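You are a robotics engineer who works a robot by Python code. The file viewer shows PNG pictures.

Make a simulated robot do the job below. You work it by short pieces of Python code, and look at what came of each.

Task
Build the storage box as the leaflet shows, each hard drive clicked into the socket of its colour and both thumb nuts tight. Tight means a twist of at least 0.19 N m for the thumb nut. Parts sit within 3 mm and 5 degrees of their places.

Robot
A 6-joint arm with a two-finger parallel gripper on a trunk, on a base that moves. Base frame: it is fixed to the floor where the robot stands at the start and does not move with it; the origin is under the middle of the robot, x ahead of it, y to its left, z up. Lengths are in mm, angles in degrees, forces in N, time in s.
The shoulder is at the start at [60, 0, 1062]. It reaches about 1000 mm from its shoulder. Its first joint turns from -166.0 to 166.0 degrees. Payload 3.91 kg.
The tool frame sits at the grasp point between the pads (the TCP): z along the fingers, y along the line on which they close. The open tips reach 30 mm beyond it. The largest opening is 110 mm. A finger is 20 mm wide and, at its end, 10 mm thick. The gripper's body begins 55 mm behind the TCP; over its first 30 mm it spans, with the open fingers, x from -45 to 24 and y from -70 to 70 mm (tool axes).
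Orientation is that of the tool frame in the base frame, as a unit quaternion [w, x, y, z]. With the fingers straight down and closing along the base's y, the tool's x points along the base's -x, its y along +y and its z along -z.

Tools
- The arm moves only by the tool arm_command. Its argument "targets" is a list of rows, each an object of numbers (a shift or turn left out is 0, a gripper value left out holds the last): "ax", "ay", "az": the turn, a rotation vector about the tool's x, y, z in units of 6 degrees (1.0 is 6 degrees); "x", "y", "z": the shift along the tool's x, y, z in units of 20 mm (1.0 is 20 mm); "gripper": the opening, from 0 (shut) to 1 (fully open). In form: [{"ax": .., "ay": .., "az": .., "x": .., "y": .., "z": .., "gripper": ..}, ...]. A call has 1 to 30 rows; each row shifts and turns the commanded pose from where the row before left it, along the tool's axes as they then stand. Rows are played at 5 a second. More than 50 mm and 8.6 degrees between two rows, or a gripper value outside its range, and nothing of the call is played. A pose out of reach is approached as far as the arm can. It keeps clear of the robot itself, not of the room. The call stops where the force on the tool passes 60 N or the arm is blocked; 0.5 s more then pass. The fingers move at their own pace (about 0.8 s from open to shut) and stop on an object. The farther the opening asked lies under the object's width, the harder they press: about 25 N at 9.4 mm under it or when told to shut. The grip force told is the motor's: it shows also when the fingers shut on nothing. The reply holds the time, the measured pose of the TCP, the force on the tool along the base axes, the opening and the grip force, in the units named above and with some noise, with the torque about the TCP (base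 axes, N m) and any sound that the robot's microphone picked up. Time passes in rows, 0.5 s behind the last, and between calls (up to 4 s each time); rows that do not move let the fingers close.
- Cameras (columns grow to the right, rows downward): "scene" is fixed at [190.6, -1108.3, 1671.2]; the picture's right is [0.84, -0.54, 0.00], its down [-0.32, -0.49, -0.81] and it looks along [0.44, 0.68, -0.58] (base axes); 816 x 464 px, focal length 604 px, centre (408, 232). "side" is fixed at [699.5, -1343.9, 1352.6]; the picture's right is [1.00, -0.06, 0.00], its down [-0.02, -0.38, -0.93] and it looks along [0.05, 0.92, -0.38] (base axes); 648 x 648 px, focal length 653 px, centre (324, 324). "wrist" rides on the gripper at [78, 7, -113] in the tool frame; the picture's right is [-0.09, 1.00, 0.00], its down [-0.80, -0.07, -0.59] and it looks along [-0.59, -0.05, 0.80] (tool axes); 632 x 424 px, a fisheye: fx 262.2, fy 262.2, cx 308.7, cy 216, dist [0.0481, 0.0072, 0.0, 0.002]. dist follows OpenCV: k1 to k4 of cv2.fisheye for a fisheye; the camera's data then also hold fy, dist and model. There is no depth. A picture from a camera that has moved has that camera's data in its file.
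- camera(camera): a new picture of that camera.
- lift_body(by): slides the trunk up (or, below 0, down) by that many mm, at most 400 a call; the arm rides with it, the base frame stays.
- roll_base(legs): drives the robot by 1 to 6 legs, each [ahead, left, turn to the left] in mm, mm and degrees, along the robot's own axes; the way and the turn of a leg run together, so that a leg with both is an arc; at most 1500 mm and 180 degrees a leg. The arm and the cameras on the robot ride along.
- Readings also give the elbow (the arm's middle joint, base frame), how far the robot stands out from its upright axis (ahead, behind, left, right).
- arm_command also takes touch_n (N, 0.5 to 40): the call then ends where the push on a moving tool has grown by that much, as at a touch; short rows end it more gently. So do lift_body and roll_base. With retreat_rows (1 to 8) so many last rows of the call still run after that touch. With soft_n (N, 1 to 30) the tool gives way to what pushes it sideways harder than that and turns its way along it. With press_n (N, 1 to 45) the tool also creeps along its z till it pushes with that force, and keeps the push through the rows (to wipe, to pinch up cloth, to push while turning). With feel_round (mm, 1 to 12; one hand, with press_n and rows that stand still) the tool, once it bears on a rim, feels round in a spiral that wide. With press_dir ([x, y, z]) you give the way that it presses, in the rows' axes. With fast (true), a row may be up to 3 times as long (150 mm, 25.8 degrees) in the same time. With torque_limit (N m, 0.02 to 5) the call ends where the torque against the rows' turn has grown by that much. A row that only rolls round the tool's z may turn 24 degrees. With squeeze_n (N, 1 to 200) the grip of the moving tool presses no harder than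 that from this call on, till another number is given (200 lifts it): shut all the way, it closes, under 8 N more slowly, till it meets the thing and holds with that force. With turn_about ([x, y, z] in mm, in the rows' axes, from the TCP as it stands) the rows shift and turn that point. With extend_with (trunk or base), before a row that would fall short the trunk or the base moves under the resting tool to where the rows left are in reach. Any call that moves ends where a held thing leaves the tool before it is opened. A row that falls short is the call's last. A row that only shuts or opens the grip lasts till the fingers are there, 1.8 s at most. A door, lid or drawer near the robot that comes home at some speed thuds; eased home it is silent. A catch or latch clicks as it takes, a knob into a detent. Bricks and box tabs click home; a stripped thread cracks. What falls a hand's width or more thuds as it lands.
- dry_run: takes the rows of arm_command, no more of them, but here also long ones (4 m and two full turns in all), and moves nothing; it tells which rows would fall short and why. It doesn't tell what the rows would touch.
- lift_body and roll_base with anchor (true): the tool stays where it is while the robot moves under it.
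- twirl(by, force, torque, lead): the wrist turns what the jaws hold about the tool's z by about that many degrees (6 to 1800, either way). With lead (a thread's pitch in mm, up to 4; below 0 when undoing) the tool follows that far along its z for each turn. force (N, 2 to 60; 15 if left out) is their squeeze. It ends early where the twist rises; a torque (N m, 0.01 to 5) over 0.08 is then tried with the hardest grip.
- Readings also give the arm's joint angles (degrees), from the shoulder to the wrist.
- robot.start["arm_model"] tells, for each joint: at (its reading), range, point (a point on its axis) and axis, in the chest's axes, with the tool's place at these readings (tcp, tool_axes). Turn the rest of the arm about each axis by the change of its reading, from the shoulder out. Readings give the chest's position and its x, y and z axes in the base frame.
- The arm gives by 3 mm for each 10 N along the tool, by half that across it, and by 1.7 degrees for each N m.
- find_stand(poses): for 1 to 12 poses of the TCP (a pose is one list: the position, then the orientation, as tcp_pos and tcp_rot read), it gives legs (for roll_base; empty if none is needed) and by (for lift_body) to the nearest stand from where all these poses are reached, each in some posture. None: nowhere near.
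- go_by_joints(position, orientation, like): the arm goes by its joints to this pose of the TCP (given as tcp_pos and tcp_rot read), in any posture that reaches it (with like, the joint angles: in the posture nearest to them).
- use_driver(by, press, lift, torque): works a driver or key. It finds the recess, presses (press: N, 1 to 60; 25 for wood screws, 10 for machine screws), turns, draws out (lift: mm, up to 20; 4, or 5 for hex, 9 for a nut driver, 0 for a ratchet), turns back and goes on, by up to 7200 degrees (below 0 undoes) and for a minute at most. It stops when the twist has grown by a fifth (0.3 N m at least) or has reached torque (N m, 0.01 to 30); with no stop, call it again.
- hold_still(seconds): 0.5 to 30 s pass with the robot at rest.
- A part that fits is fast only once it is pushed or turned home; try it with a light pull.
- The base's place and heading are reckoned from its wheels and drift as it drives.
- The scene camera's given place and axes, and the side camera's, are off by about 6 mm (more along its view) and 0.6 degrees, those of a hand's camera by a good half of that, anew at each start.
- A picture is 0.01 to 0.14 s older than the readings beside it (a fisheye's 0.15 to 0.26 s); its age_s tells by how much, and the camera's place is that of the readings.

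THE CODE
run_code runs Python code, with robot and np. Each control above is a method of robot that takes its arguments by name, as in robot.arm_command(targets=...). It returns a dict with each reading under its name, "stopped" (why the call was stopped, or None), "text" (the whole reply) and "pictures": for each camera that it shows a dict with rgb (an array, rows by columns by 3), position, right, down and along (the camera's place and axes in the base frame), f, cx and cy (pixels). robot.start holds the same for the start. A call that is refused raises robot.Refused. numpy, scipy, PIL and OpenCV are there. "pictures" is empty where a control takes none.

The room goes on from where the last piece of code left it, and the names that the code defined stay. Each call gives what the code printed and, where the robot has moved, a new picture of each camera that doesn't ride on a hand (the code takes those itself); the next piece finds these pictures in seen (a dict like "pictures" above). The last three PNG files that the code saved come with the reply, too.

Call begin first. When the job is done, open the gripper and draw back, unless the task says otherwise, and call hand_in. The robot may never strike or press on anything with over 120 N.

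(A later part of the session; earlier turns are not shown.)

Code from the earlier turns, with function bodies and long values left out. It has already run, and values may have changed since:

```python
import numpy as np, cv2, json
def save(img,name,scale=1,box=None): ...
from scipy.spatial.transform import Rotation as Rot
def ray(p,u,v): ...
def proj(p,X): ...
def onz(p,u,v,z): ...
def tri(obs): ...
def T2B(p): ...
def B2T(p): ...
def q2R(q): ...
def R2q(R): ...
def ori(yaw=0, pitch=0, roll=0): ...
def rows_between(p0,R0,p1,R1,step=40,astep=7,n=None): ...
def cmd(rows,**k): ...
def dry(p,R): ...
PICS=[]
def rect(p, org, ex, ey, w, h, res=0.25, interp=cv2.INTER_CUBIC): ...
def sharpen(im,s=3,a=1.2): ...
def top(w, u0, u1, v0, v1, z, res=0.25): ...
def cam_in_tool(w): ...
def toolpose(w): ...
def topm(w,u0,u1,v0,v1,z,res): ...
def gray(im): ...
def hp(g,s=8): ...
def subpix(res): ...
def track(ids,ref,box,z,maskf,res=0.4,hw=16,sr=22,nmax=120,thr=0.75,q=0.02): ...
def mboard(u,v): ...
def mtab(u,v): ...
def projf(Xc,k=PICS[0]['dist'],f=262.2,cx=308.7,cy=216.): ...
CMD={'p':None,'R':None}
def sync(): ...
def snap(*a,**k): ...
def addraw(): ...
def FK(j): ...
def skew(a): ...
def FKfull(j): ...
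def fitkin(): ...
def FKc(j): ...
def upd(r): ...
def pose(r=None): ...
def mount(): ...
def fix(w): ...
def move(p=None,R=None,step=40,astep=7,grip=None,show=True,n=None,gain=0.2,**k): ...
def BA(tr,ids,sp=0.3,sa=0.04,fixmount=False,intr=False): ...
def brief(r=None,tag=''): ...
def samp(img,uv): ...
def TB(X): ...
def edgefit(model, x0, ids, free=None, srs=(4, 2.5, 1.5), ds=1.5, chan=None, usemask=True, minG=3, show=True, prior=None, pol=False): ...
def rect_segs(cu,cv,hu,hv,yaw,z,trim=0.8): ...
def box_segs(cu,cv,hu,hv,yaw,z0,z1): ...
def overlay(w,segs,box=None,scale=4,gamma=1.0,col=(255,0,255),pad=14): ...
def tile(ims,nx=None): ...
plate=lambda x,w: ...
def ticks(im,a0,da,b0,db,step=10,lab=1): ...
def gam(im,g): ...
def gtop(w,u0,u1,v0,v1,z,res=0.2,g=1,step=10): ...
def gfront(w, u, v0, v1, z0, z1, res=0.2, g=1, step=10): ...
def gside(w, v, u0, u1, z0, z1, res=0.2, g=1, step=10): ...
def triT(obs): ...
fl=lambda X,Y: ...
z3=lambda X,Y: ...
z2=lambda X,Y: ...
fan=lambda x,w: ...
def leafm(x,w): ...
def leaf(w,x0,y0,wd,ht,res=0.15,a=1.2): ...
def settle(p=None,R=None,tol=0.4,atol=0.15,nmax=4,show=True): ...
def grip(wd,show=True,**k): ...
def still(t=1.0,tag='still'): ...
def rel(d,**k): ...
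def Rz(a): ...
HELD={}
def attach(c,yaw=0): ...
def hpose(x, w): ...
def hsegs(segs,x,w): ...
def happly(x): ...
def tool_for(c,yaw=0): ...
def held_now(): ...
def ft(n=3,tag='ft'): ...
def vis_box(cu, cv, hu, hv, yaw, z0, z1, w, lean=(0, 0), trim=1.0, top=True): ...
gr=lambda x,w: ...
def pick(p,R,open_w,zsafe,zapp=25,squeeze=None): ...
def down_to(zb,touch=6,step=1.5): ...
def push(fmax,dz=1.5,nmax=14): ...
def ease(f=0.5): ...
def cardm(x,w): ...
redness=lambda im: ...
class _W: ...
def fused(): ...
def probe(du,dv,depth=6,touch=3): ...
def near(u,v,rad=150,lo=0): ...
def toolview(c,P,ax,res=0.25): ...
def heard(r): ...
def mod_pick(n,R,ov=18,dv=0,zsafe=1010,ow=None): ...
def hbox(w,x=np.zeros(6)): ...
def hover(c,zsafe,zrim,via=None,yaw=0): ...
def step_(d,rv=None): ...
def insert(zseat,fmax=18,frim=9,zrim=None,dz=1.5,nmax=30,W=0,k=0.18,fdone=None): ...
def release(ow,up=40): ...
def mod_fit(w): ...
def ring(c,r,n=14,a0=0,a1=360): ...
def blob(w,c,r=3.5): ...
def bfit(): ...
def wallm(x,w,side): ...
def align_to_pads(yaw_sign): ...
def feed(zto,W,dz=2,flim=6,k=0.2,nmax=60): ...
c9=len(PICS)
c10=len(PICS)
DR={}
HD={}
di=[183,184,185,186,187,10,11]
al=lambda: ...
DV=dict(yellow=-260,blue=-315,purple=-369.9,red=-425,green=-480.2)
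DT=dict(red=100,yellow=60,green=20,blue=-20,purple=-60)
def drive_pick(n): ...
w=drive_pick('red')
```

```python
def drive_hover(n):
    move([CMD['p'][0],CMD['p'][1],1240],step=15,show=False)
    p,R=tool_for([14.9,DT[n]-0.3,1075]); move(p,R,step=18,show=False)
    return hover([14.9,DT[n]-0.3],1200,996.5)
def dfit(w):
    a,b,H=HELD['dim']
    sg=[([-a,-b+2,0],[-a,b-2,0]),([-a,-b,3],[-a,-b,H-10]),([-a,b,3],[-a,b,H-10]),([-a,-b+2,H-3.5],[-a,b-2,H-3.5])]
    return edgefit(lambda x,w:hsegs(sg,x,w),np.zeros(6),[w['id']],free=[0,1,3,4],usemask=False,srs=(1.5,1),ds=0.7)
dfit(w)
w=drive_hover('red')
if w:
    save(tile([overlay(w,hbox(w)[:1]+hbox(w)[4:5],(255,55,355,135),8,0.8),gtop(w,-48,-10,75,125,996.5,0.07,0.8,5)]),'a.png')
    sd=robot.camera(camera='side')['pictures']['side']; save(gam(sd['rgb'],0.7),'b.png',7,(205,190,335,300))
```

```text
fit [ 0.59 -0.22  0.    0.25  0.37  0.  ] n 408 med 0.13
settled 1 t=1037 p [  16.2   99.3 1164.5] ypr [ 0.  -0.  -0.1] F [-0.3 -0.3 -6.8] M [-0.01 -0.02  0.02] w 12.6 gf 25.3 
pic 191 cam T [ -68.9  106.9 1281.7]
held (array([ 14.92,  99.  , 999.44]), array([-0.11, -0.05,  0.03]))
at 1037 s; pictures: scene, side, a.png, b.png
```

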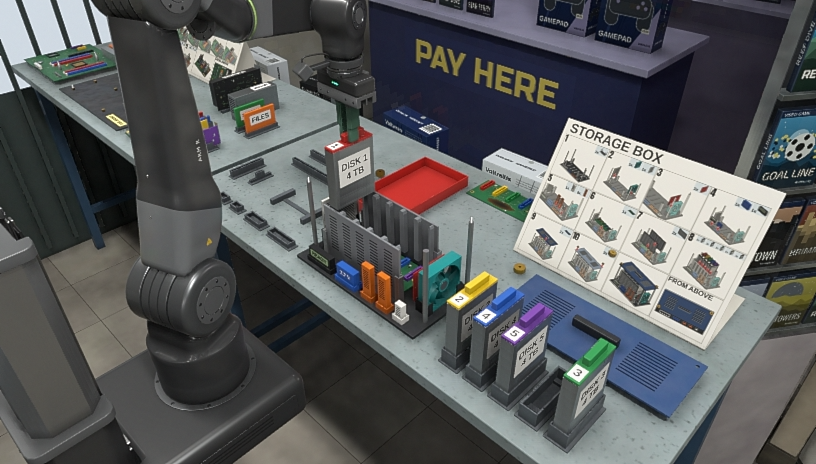

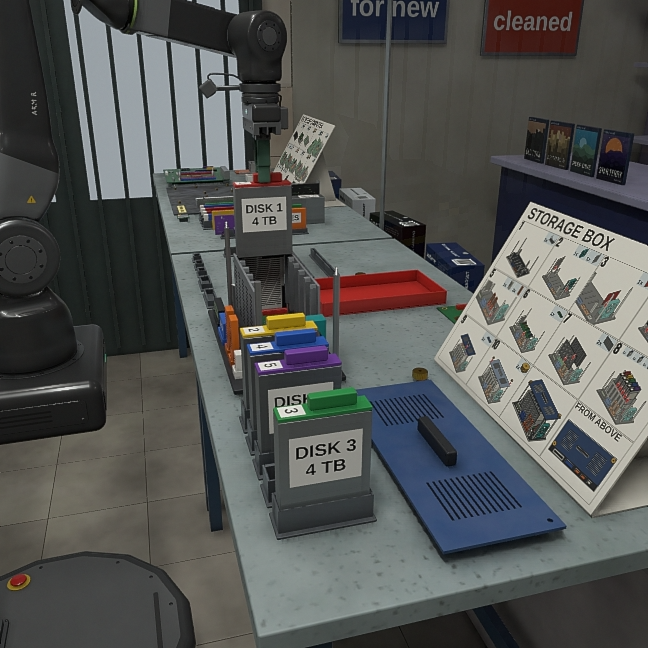

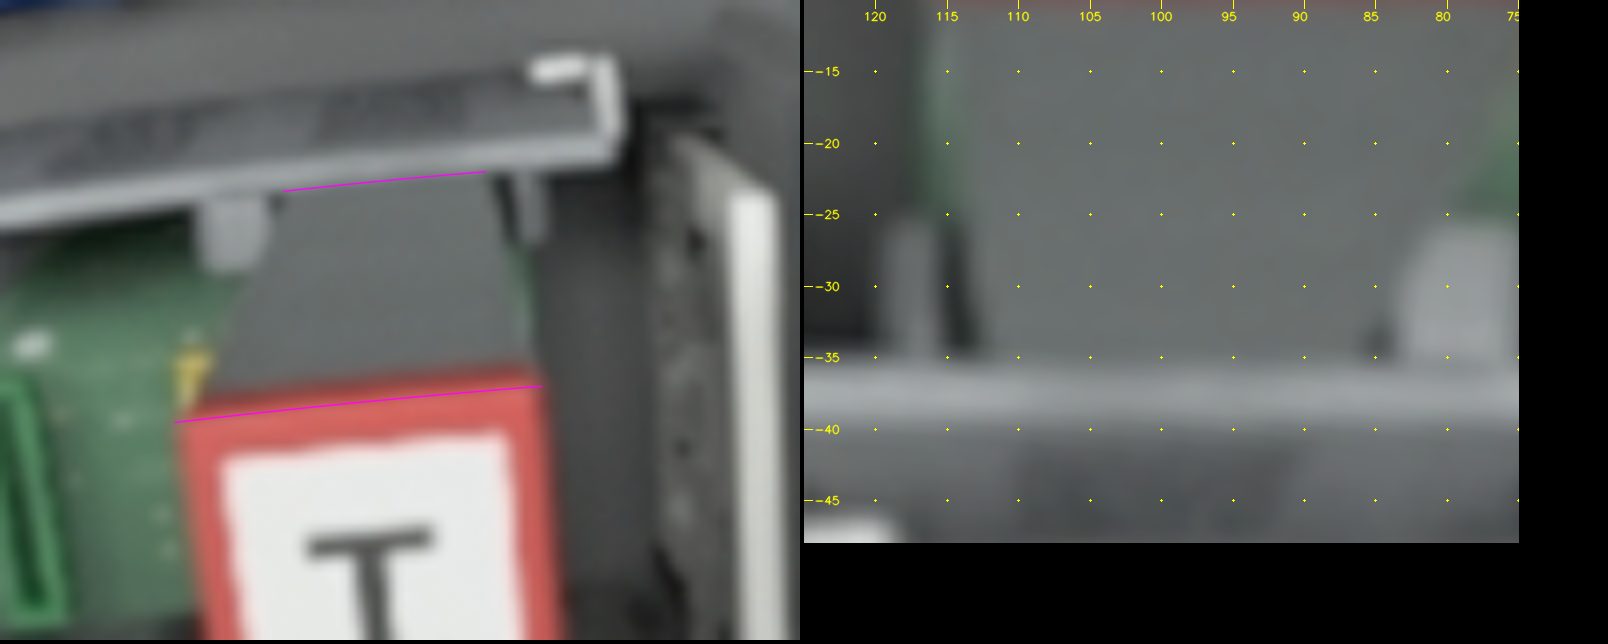

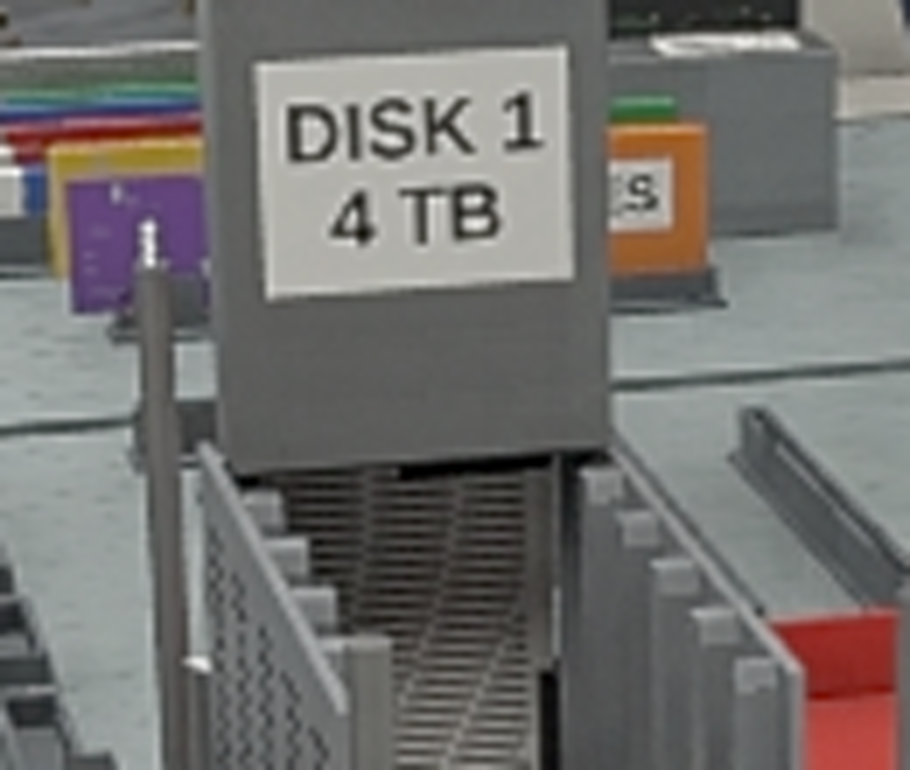

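```python
rel([0.2,0.5,0],gain=0,show=False)
ok=feed(985,HELD['W'],dz=1.2,flim=5); print(ok)
w=snap(); save(overlay(w,hbox(w)[:1]+hbox(w)[4:5],(255,55,355,135),8,0.8),'a.png')
```

```text
0 [ 14.   99.4 998.2] F [-0.1 -0.  -0.3] M [-0.01 -0.02 -0.02]  
  1 [ 14.6  99.1 996.6] F [ 0.  -0.   0.1] M [0.02 0.01 0.01]  
  2 [ 15.3 100.4 995.8] F [-0.1  0.4 -0.4] M [ 0.02 -0.02  0.02]  
  3 [ 15.5 100.  995. ] F [ 0.3 -0.1 -0.6] M [ 0.01 -0.01  0.03]  
  4 [ 15.5 100.  995. ] F [ 0.2 -0.1 -0.5] M [-0.01 -0.04  0.  ]  
  5 [ 15.5 100.  992.9] F [ 0.  -0.1 -0.2] M [-0.03 -0.03  0.  ]  
  6 [ 16.1  99.8 991.4] F [-0.1  0.2 -0.1] M [-0.01 -0.01 -0.02]  
  7 [ 15.3  99.7 990.4] F [ 0.1 -0.  -0.2] M [-0.04 -0.02 -0.04]  
  8 [ 16.1 100.3 988.9] F [-0.3 -0.2 -0.4] M [-0.01 -0.04 -0.01]  
  9 [ 16.3  99.3 987.7] F [ 0.3 -0.3 -0.3] M [0.03 0.   0.02]  
 10 [ 14.8 100.7 986.4] F [ 0.1 -0.2 -0.3] M [ 0.01 -0.    0.01]  
 11 [ 14.8 100.4 984.5] F [ 0.2  0.  -0.1] M [ 0.01 -0.01  0.  ]  
True
pic 192 cam T [ -66.8  106.7 1267.4]
at 1049 s; pictures: scene, side, a.png
```

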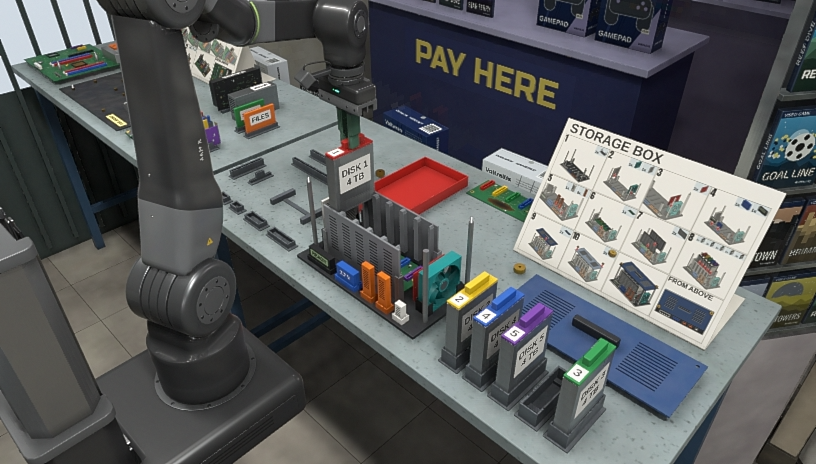

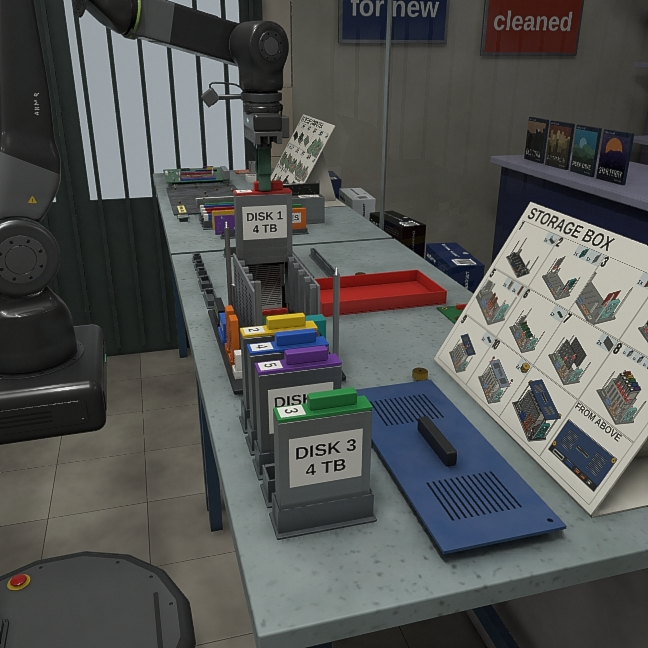

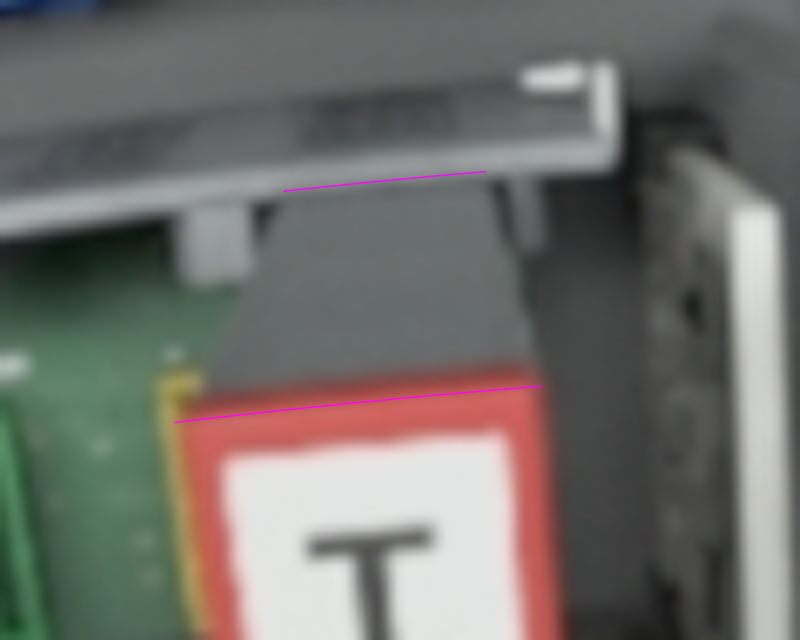

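```python
import inspect
print(HELD)
print(pose())
```

```text
{'c': array([  1.3,   0. , 165.1]), 'R': array([[-1.,  0.,  0.],
       [ 0.,  1.,  0.],
       [-0.,  0., -1.]]), 'dim': (50.7, 13, 133), 'F0': array([0., 0., 0.]), 'W': np.float64(5.68)}
(array([  17.41,   99.69, 1149.64]), array([[-1.  , -0.  , -0.01],
       [-0.  ,  1.  ,  0.  ],
       [ 0.01,  0.  , -1.  ]]))
at 1049 s; pictures: none, as the robot has not moved
```

```python
r=down_to(903,touch=6,step=3)
print(still())
w=snap(n=2); save(w['rgb'],'a.png',2)
if not r['stopped']:
    print(insert(887,fmax=20,W=HELD['W'],dz=1.5,nmax=20))
```

```text
down -> [ 13.7 100.1 904. ]  []
still t=1056 p [  16.4   99.5 1069.1] ypr [ 0.  -0.5  0.2] F [-0.1  0.2 -6. ] M [ 0.01 -0.02  0.02] w 12.6 gf 25.4 
[-0.12  0.21 -5.98]
pic 193 cam T [ -67.7  106.3 1187. ]
  0 [ 14.4 100.4 902.7] F [ 0.3 -0.  -0.1] M [ 0.03 -0.06 -0.01]  
  1 [ 14.3 100.4 901.3] F [ 0.  -0.5 -0.2] M [-0.   -0.01 -0.03]  
  2 [ 14.4  99.6 899.3] F [ 0.3  0.4 -0.1] M [ 0.01 -0.07 -0.02]  
  3 [ 13.7 100.  897.7] F [ 0.4  0.6 -0.2] M [ 0.01 -0.1   0.02]  
  4 [ 14.3 100.1 896.2] F [ 0.7 -0.4 -0.3] M [ 0.02 -0.16  0.02]  
  5 [ 13.8 100.2 895.2] F [ 0.5 -0.1 -0.1] M [-0.02 -0.11 -0.01]  
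  6 [ 14.8  99.6 893.5] F [ 0.6  0.1 -0.1] M [ 0.   -0.04  0.  ]  
  7 [ 14.4 100.1 893. ] F [ 0.1 -0.5 -0.2] M [-0.05 -0.08 -0.01]  
  8 [ 14.5 100.  890.5] F [ 0.3 -0.6 -0.5] M [-0.04 -0.12 -0.03]  
  9 [ 14.5 100.8 889.2] F [ 0.5 -0.2 -0.1] M [-0.04 -0.09 -0.01]  
 10 [ 14.3 100.7 888.5] F [0.8 0.1 0. ] M [ 0.   -0.12  0.04]  
 11 [ 14.4 100.2 887. ] F [ 0.2 -0.  -0.2] M [ 0.   -0.04  0.03]  
 12 [ 15.  100.1 886.7] F [0.1 0.7 3.9] M [-0.08  0.22  0.05] ['heard: snap'] 
 13 [ 14.5 100.5 886.1] F [1.1 2.6 9. ] M [-0.06  0.04  0.  ]  
 14 [ 15.5 100.3 886.5] F [ 1.3 -0.3 11.7] M [-0.1  -0.01 -0.05]  
 15 [ 15.5 100.3 886.5] F [ 1.1 -0.8 16.8] M [-0.01 -0.04  0.04]  
 16 [ 15.2 100.2 886. ] F [ 1.3 -0.4 18.9] M [ 0.02  0.04 -0.03]  
 17 [ 15.2 100.2 886. ] F [ 1.6 -0.3 23.4] M [-0.07  0.13  0.  ]  
seated snap
at 1073 s; pictures: scene, side, a.png
```

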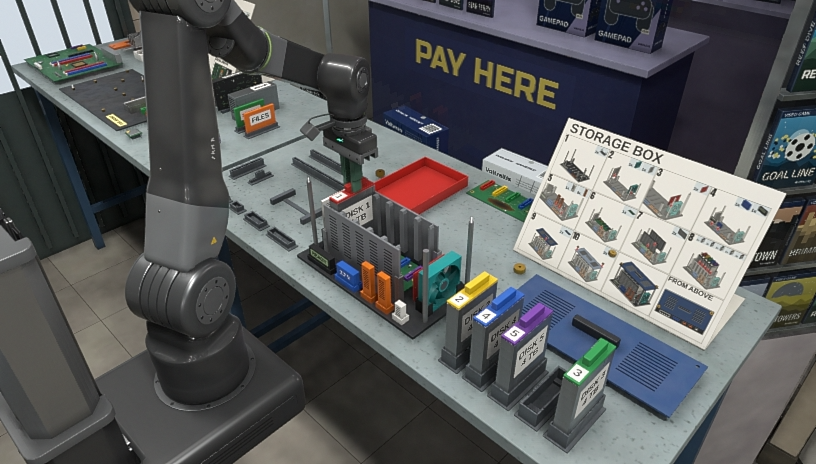

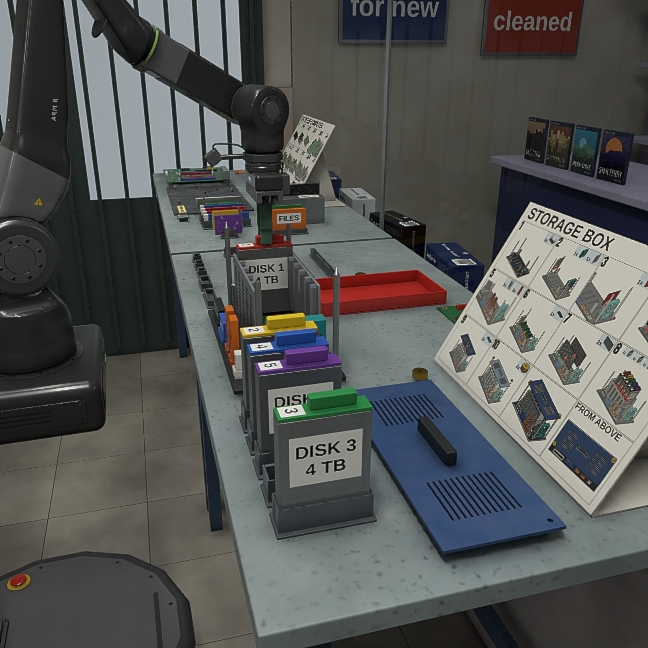

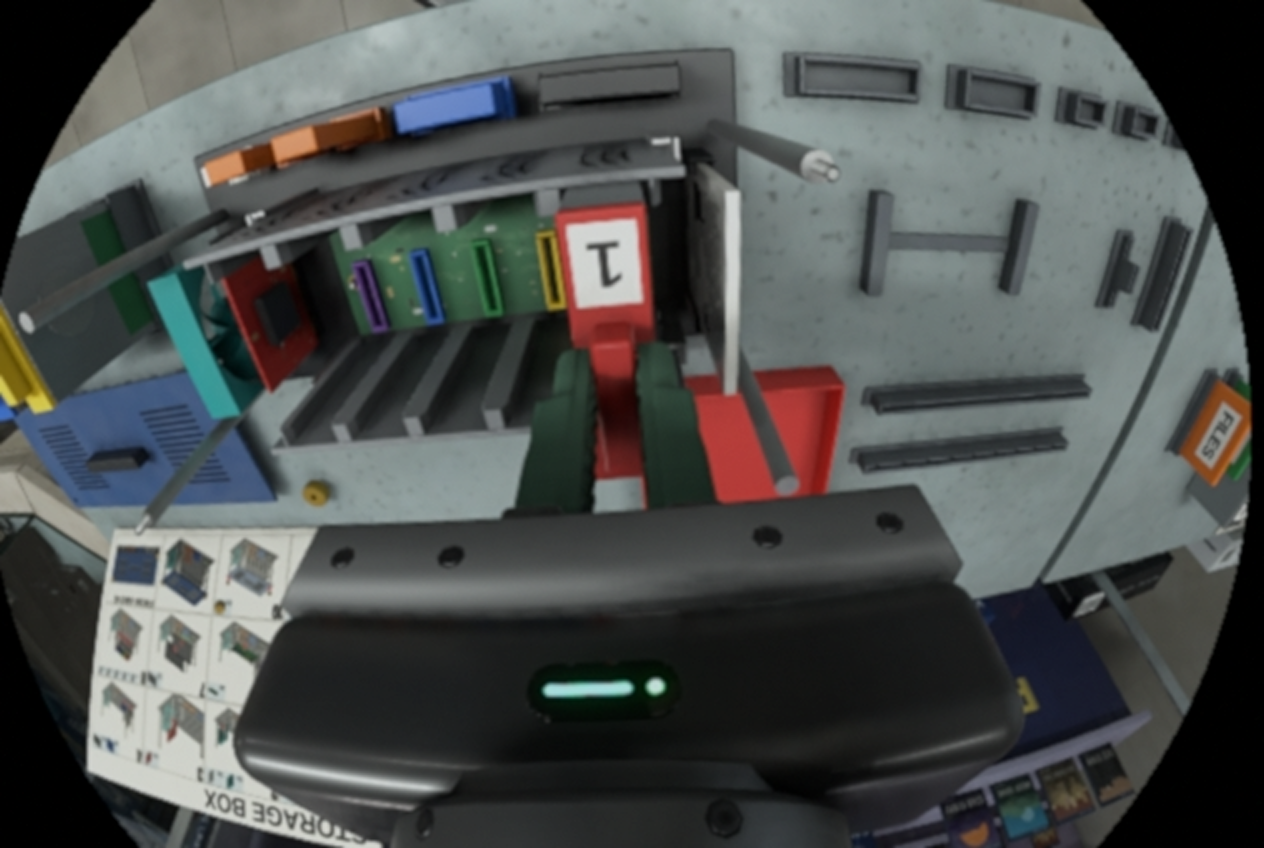

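```python
release(26,up=60)
print(pose()[0])
w=drive_pick('yellow')
print(HELD)
save(w['rgb'],'a.png',2)
try: print(dfit(w))
except Exception as e: print(e)
```

```text
eased t=1074 p [  17.    99.8 1051.8] ypr [ 0.1 -0.2  0.1] F [-0.5  1.  -5. ] M [-0.05 -0.09  0.02] w 12.6 gf 24.7 
grip t=1075 p [  17.    99.8 1051.1] ypr [ 0.1 -0.3  0.1] F [-0.3  0.3 -1. ] M [ 0.01 -0.01 -0.04] w 26.0 gf 0.1 
[  17.06   99.93 1110.68]
settled 1 t=1087 p [ -34.2 -260.3 1036.7] ypr [ 0.1  0.4 -0.2] F [-0.4  0.1 -0.6] M [-0.   -0.01  0.03] w 29.6 gf 0.1 
grip t=1088 p [ -34.5 -260.1 1036.7] ypr [ 0.   0.3 -0.2] F [-0.   0.4 -0.2] M [ 0.01 -0.02 -0.03] w 12.8 gf 24.7 
still t=1089 p [ -34.5 -260.1 1036.7] ypr [ 0.   0.3 -0.2] F [-0.2  0.5  0. ] M [-0.02 -0.01  0.  ] w 12.8 gf 25.5 
pic 195 cam T [-120.4 -252.4 1153.5]
still t=1092 p [ -34.  -258.7 1041.6] ypr [ 0.1  0.4 -0.2] F [-0.1 -0.2 -5.9] M [-0.07  0.01 -0.01] w 12.8 gf 25.0 
still t=1098 p [ -34.4 -258.9 1176.1] ypr [-0.   0.2  0. ] F [-0.2 -0.  -6. ] M [0.   0.01 0.  ] w 12.8 gf 24.6 
pic 196 cam T [-120.  -251.5 1293. ]
{'c': array([  1.17,   0.  , 165.67]), 'R': array([[-1., -0., -0.],
       [-0.,  1., -0.],
       [ 0., -0., -1.]]), 'dim': (50.7, 13, 133), 'F0': array([0., 0., 0.]), 'W': np.float64(6.0)}
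fit [ 0.29 -0.66  0.    0.36  0.15  0.  ] n 408 med 0.12
[ 0.29 -0.66  0.    0.36  0.15  0.  ]
at 1098 s; pictures: scene, side, a.png
```

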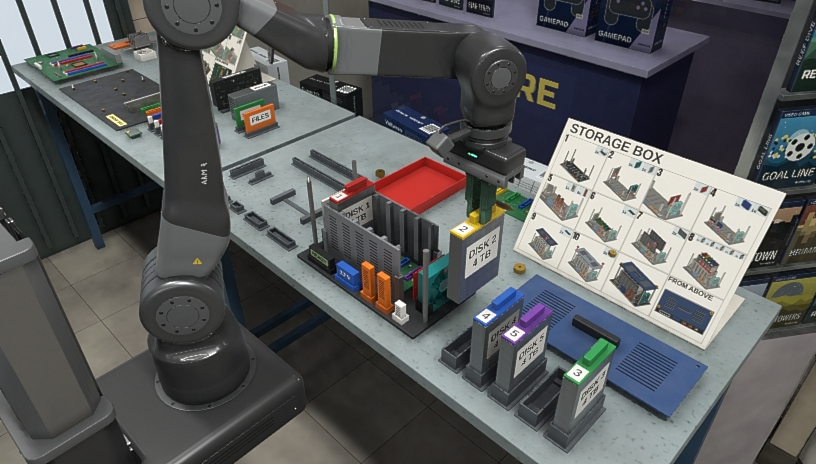

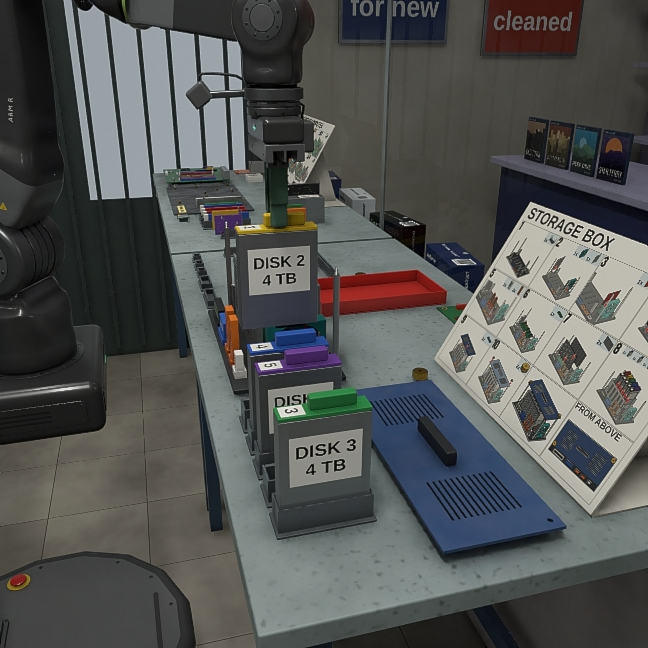

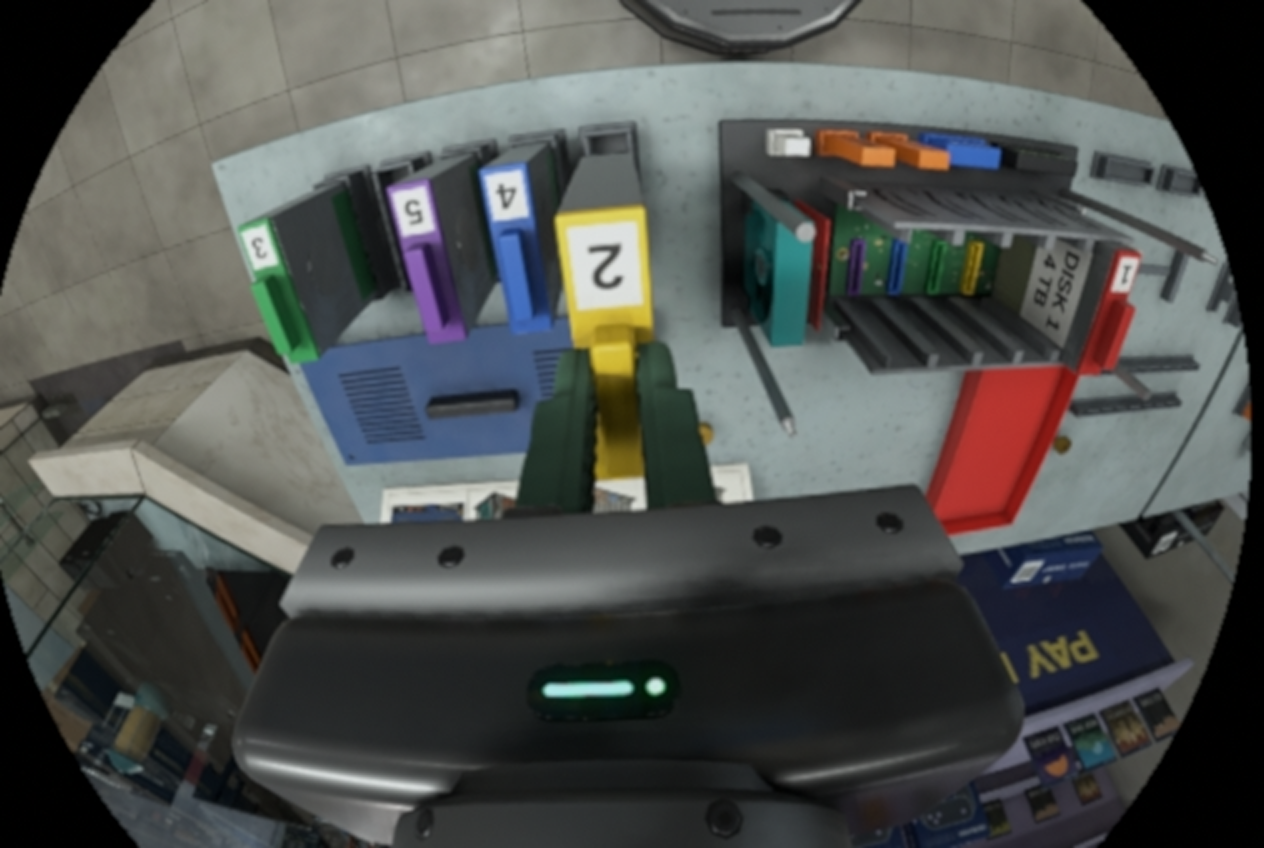

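```python
w=drive_hover('yellow')
save(w['rgb'],'a.png',2)
ok=feed(985,HELD['W'],dz=1.2,flim=5); print(ok)
```

```text
settled 0 t=1108 p [  15.6   59.6 1165.2] ypr [ 0.1  0.2 -0.1] F [ 1.1  0.6 -6.1] M [-0.01 -0.01  0.01] w 12.8 gf 25.1 
pic 197 cam T [ -70.    66.8 1282.2]
held (array([ 14.35,  59.25, 999.52]), array([-0.08,  0.12,  0.13]))
  0 [ 14.6  59.4 998.1] F [ 0.1  0.2 -0.1] M [ 0.03 -0.04  0.06]  
  1 [ 14.   59.1 996.3] F [0.2 0.  0.2] M [-0.03  0.02  0.  ]  
  2 [ 14.7  58.9 995.1] F [ 0.  -0.5  0.1] M [-0.01  0.02  0.01]  
  3 [ 14.4  58.9 994.6] F [-0.1 -0.   0.4] M [-0.   -0.01 -0.01]  
  4 [ 14.5  58.6 993.3] F [-0.1 -0.1 -0. ] M [ 0.01 -0.01  0.  ]  
  5 [ 14.4  59.3 992.1] F [ 0.2 -0.2  0.2] M [ 0.01 -0.04  0.  ]  
  6 [ 14.1  58.5 990.5] F [-0.1  0.4 -0.1] M [ 0.03 -0.01  0.01]  
  7 [ 14.5  59.5 990. ] F [-0.2  0.2 -0.2] M [0.01 0.01 0.04]  
  8 [ 15.   58.6 988.8] F [-0.   0.4 -0.1] M [0.02 0.02 0.01]  
  9 [ 14.7  59.3 987.7] F [ 0.4 -0.4  0. ] M [-0.02  0.01 -0.02]  
 10 [ 14.8  59.5 986.2] F [ 0.  -0.1 -0.1] M [ 0.02  0.01 -0.01]  
 11 [ 13.7  59.7 984.6] F [ 0.3  0.2 -0.2] M [-0.02 -0.01 -0.04]  
True
at 1120 s; pictures: scene, side, a.png
```

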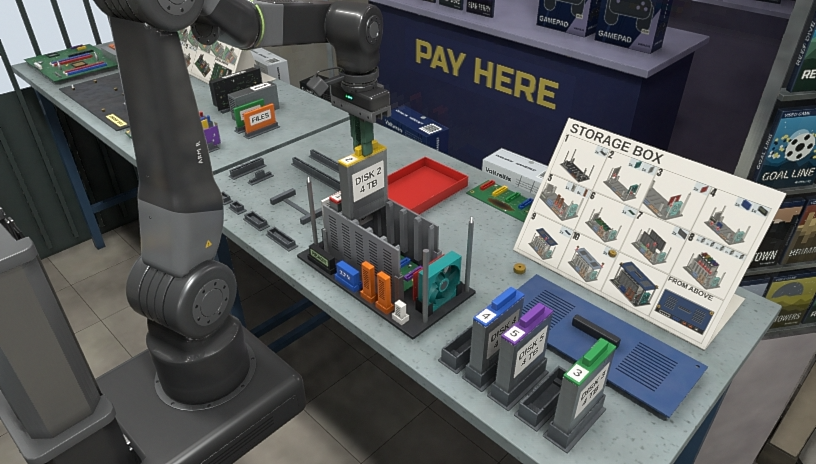

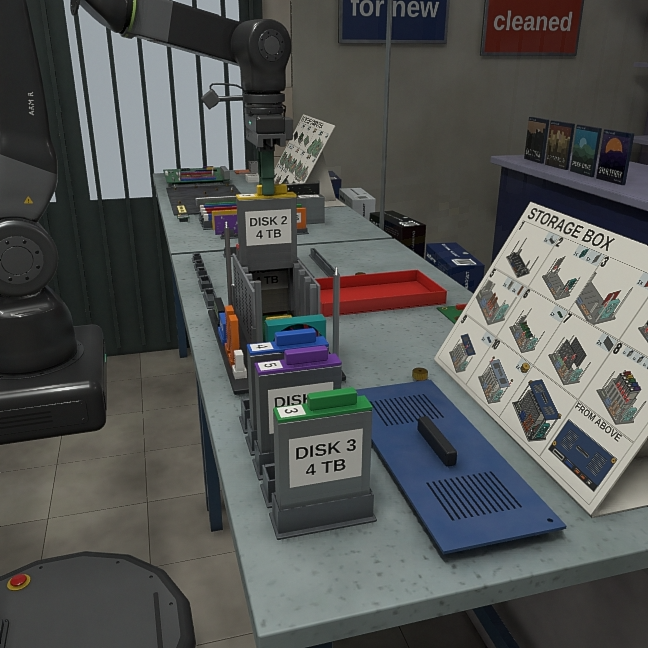

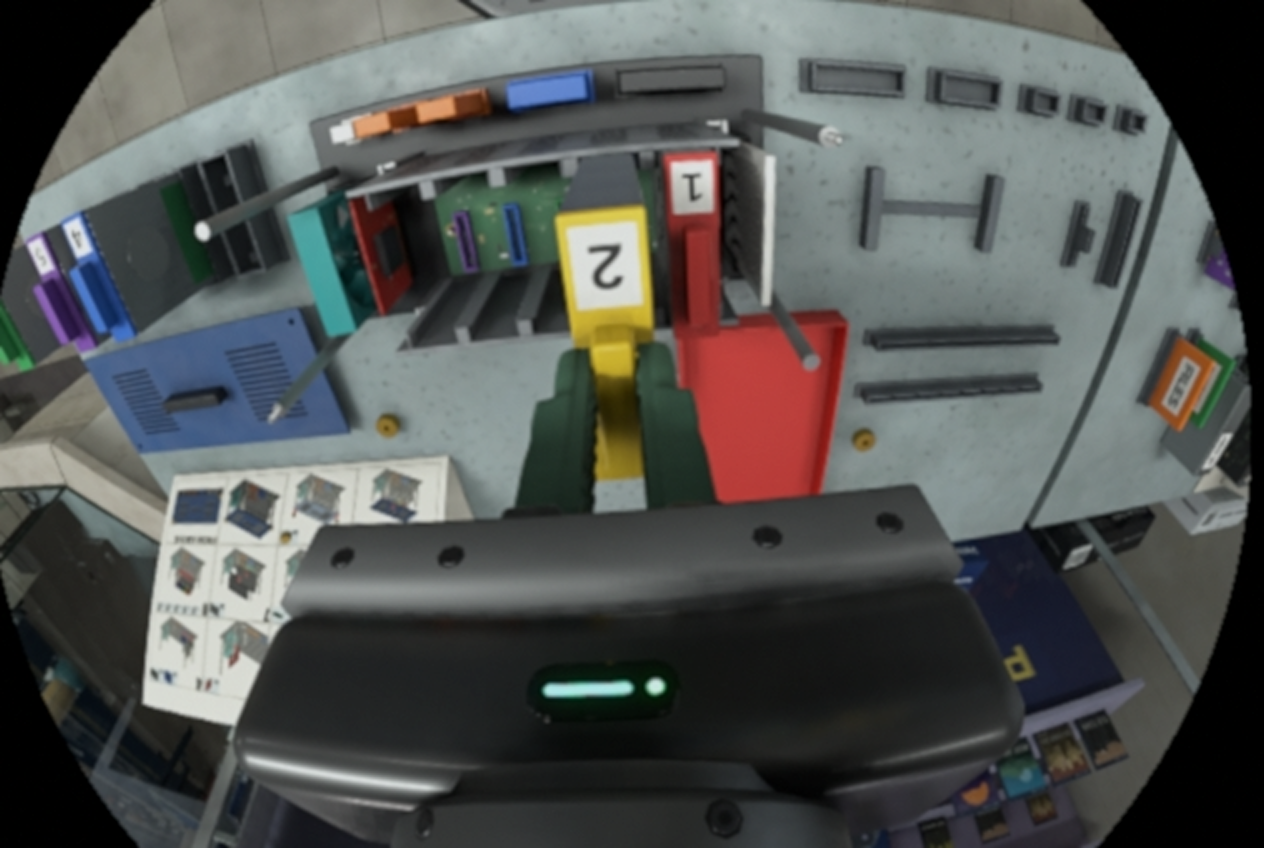

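```python
def drive_seat():
    r=down_to(898,touch=6,step=3)
    if r['stopped']: return 'touch'
    return insert(886.5,fmax=20,W=HELD['W'],dz=1.5,nmax=20,fdone=15)
res=drive_seat(); print(res)
if res=='seated snap':
    release(26,up=60)
    w=drive_pick('green'); print(HELD); print(dfit(w)); save(w['rgb'],'a.png',2)
```

```text
down -> [ 14.6  58.6 897.4]  []
  0 [ 15.1  58.3 896.5] F [0.2 0.7 0.5] M [ 0.05 -0.02  0.03]  
  1 [ 15.   58.5 894.3] F [-0.1  0.9  0.5] M [0.07 0.03 0.  ]  
  2 [ 14.5  58.7 893.2] F [ 0.1 -0.   0.4] M [ 0.   -0.04  0.02]  
  3 [ 15.2  58.9 892. ] F [0.4 0.8 0.2] M [ 0.02 -0.01  0.  ]  
  4 [ 14.7  59.2 890.3] F [0.  0.3 0.2] M [ 0.05 -0.02 -0.01]  
  5 [ 14.2  59.1 888.1] F [ 0.1 -0.2  0.3] M [0.   0.01 0.01]  
  6 [ 15.6  59.1 887.3] F [-0.   0.6  0. ] M [0.03 0.   0.06]  
  7 [ 14.7  58.7 886.6] F [-0.3  0.4 -0. ] M [0.09 0.   0.  ]  
  8 [ 15.5  59.5 886. ] F [-1.4  4.5  4.8] M [ 0.1  -0.04  0.  ] ['heard: snap'] 
  9 [ 15.5  60.  886. ] F [-0.8  2.3  8.3] M [0.07 0.06 0.05]  
 10 [ 15.5  60.  886. ] F [-0.5  1.3 11.5] M [ 0.08  0.04 -0.03]  
 11 [ 15.9  60.2 885.9] F [-1.1  0.9 16.3] M [ 0.12  0.14 -0.04]  
seated snap
 eased t=1138 p [  15.6   59.9 1051.7] ypr [0.  0.1 0. ] F [-0.6  1.6 -3.3] M [0.03 0.06 0.06] w 12.8 gf 25.0 
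grip t=1139 p [  16.6   60.2 1051.5] ypr [0.1 0.2 0.1] F [-0.2  0.6 -0.8] M [ 0.01 -0.03 -0.02] w 26.0 gf 0.1 
settled 1 t=1150 p [ -34.5 -480.9 1036.5] ypr [-0.  -0.1  0.2] F [-0.2  0.1  0.2] M [0.02 0.02 0.01] w 29.9 gf 0.1 
grip t=1152 p [ -34.8 -480.6 1036.4] ypr [0.1 0.  0.1] F [-0.2  0.2  0.1] M [0.01 0.01 0.02] w 12.7 gf 25.0 
still t=1153 p [ -34.8 -480.6 1036.4] ypr [0.1 0.  0.1] F [-0.5  0.6 -0. ] M [ 0.03 -0.03 -0.02] w 12.7 gf 24.8 
pic 199 cam T [-120.  -473.6 1153.5]
still t=1156 p [ -34.6 -480.8 1045.2] ypr [-0.   0.1  0.1] F [-0.2  0.2 -6. ] M [-0.01 -0.01  0.02] w 12.7 gf 25.0 
still t=1162 p [ -35.  -480.4 1176.4] ypr [0.  0.  0.1] F [-0.  -0.  -5.7] M [ 0.    0.   -0.02] w 12.7 gf 24.7 
pic 200 cam T [-120.2 -473.4 1293.6]
{'c': array([  0.61,   0.  , 165.37]), 'R': array([[-1., -0., -0.],
       [-0.,  1.,  0.],
       [ 0.,  0., -1.]]), 'dim': (50.7, 13, 133), 'F0': array([0., 0., 0.]), 'W': np.float64(5.71)}
fit [ 0.9  -0.16  0.    0.35  0.23  0.  ] n 406 med 0.14
[ 0.9  -0.16  0.    0.35  0.23  0.  ]
at 1163 s; pictures: scene, side, a.png
```

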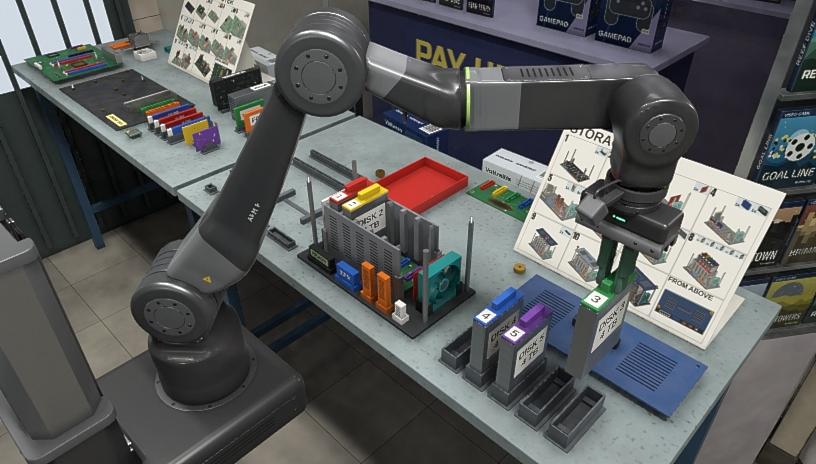

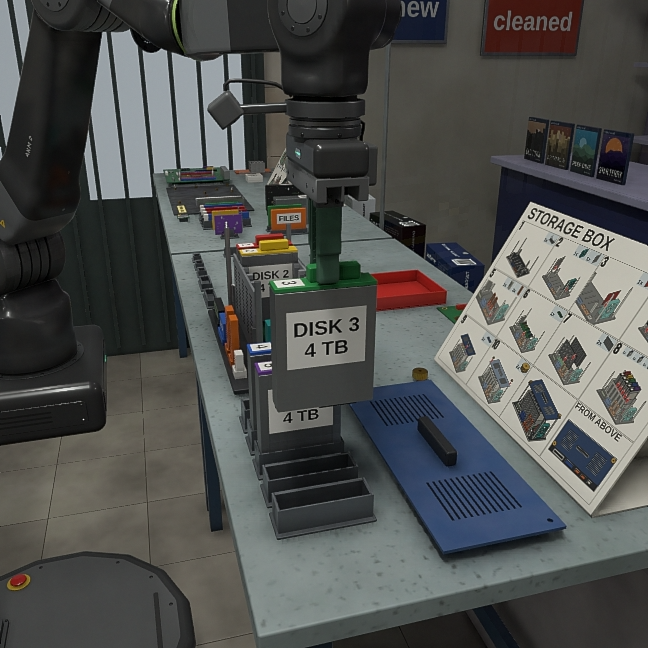

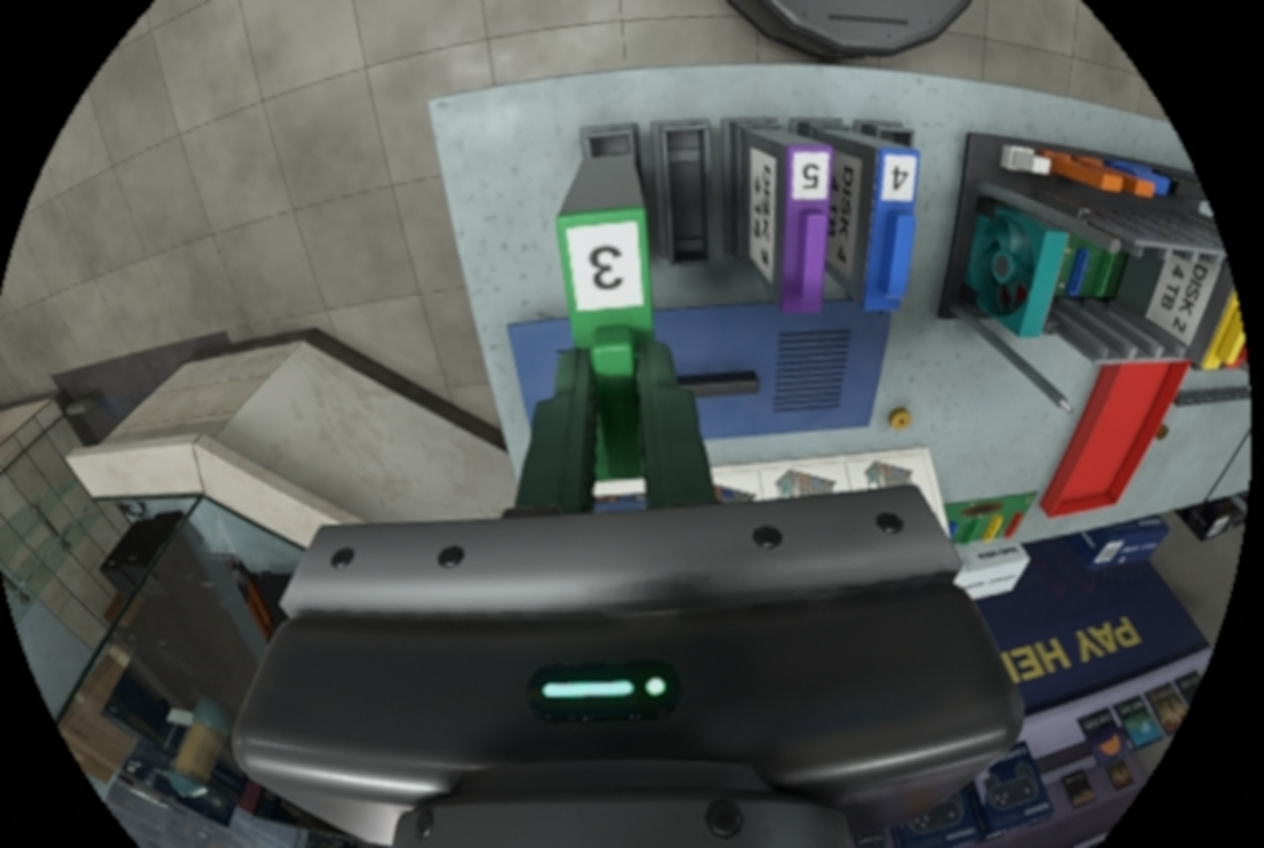

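```python
for k in DT: DT[k]+=0.3
w=drive_hover('green')
save(w['rgb'],'a.png',2)
ok=feed(988,HELD['W'],dz=1.2,flim=5); print(ok)
if ok:
    res=drive_seat(); print(res)
```

```text
settled 1 t=1175 p [  15.2   20.  1164.7] ypr [-0.   0.   0.1] F [-0.1  0.2 -6.2] M [ 0.01  0.01 -0.02] w 12.7 gf 25.2 
pic 201 cam T [ -70.    27.1 1281.8]
held (array([ 14.76,  20.26, 999.35]), array([ 0.1 , -0.03, -0.01]))
  0 [ 14.9  19.5 999.2] F [ 0.1  0.1 -0.5] M [-0.01  0.02  0.01]  
  1 [ 14.1  18.8 996.9] F [-0.4 -0.  -0.1] M [-0.02  0.    0.02]  
  2 [ 15.6  19.7 996.5] F [-0.3  0.1 -0.2] M [-0.02 -0.05 -0.02]  
  3 [ 15.8  19.  995.1] F [ 0.1  0.1 -0.1] M [-0.   -0.02 -0.03]  
  4 [ 15.2  18.6 994.5] F [-0.1 -0.1 -0.1] M [-0.01  0.02  0.02]  
  5 [ 14.6  18.3 993. ] F [ 0.3 -0.1 -0.2] M [ 0.02 -0.02 -0.01]  
  6 [ 14.9  17.8 991.3] F [-0.  -0.3  0.2] M [-0.02 -0.02  0.  ]  
  7 [ 14.8  18.3 989.7] F [-0.1 -0.  -0.3] M [0.02 0.01 0.01]  
  8 [ 14.8  18.3 989.7] F [ 0.3 -0.1 -0.2] M [0.   0.01 0.02]  
  9 [ 15.6  19.2 989. ] F [ 0.1  0.4 -0.4] M [-0.02 -0.04 -0.03]  
 10 [ 14.1  19.2 986.9] F [ 0.2 -0.1 -0. ] M [-0.01 -0.04  0.06]  
True
  down -> [ 14.2  18.3 897.3]  []
  0 [ 14.2  17.9 895.5] F [ 0.2 -0.  -0.5] M [ 0.04 -0.02 -0.01]  
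  1 [ 14.4  18.9 893.3] F [-0.2  0.3 -0.1] M [-0.02  0.   -0.01]  
  2 [ 14.   19.1 891.9] F [ 0.2  0.4 -0.1] M [0. 0. 0.]  
  3 [ 14.8  17.9 890.2] F [ 0.1 -0.2  0. ] M [ 0.05 -0.02 -0.01]  
  4 [ 15.2  18.5 888.3] F [ 0.   1.  -0.1] M [ 0.12 -0.05  0.02]  
  5 [ 15.9  18.7 887.7] F [-0.1  0.8  0.1] M [ 0.13 -0.04  0.03]  
  6 [ 15.7  18.9 886.7] F [-1.   1.4  0.8] M [ 0.06  0.03 -0.06] ['heard: snap'] 
  7 [ 15.7  18.9 886.7] F [0.4 3.3 6. ] M [ 0.1   0.01 -0.02]  
  8 [ 15.4  19.4 886.2] F [-0.9  1.9  9.4] M [ 0.14  0.1  -0.02]  
  9 [ 16.2  19.5 886.5] F [-0.9  2.1 13.8] M [ 0.08  0.08 -0.02]  
 10 [ 15.9  19.4 886. ] F [-0.6 -1.9 16.4] M [ 0.16  0.07 -0.03]  
seated snap
at 1201 s; pictures: scene, side, a.png
```

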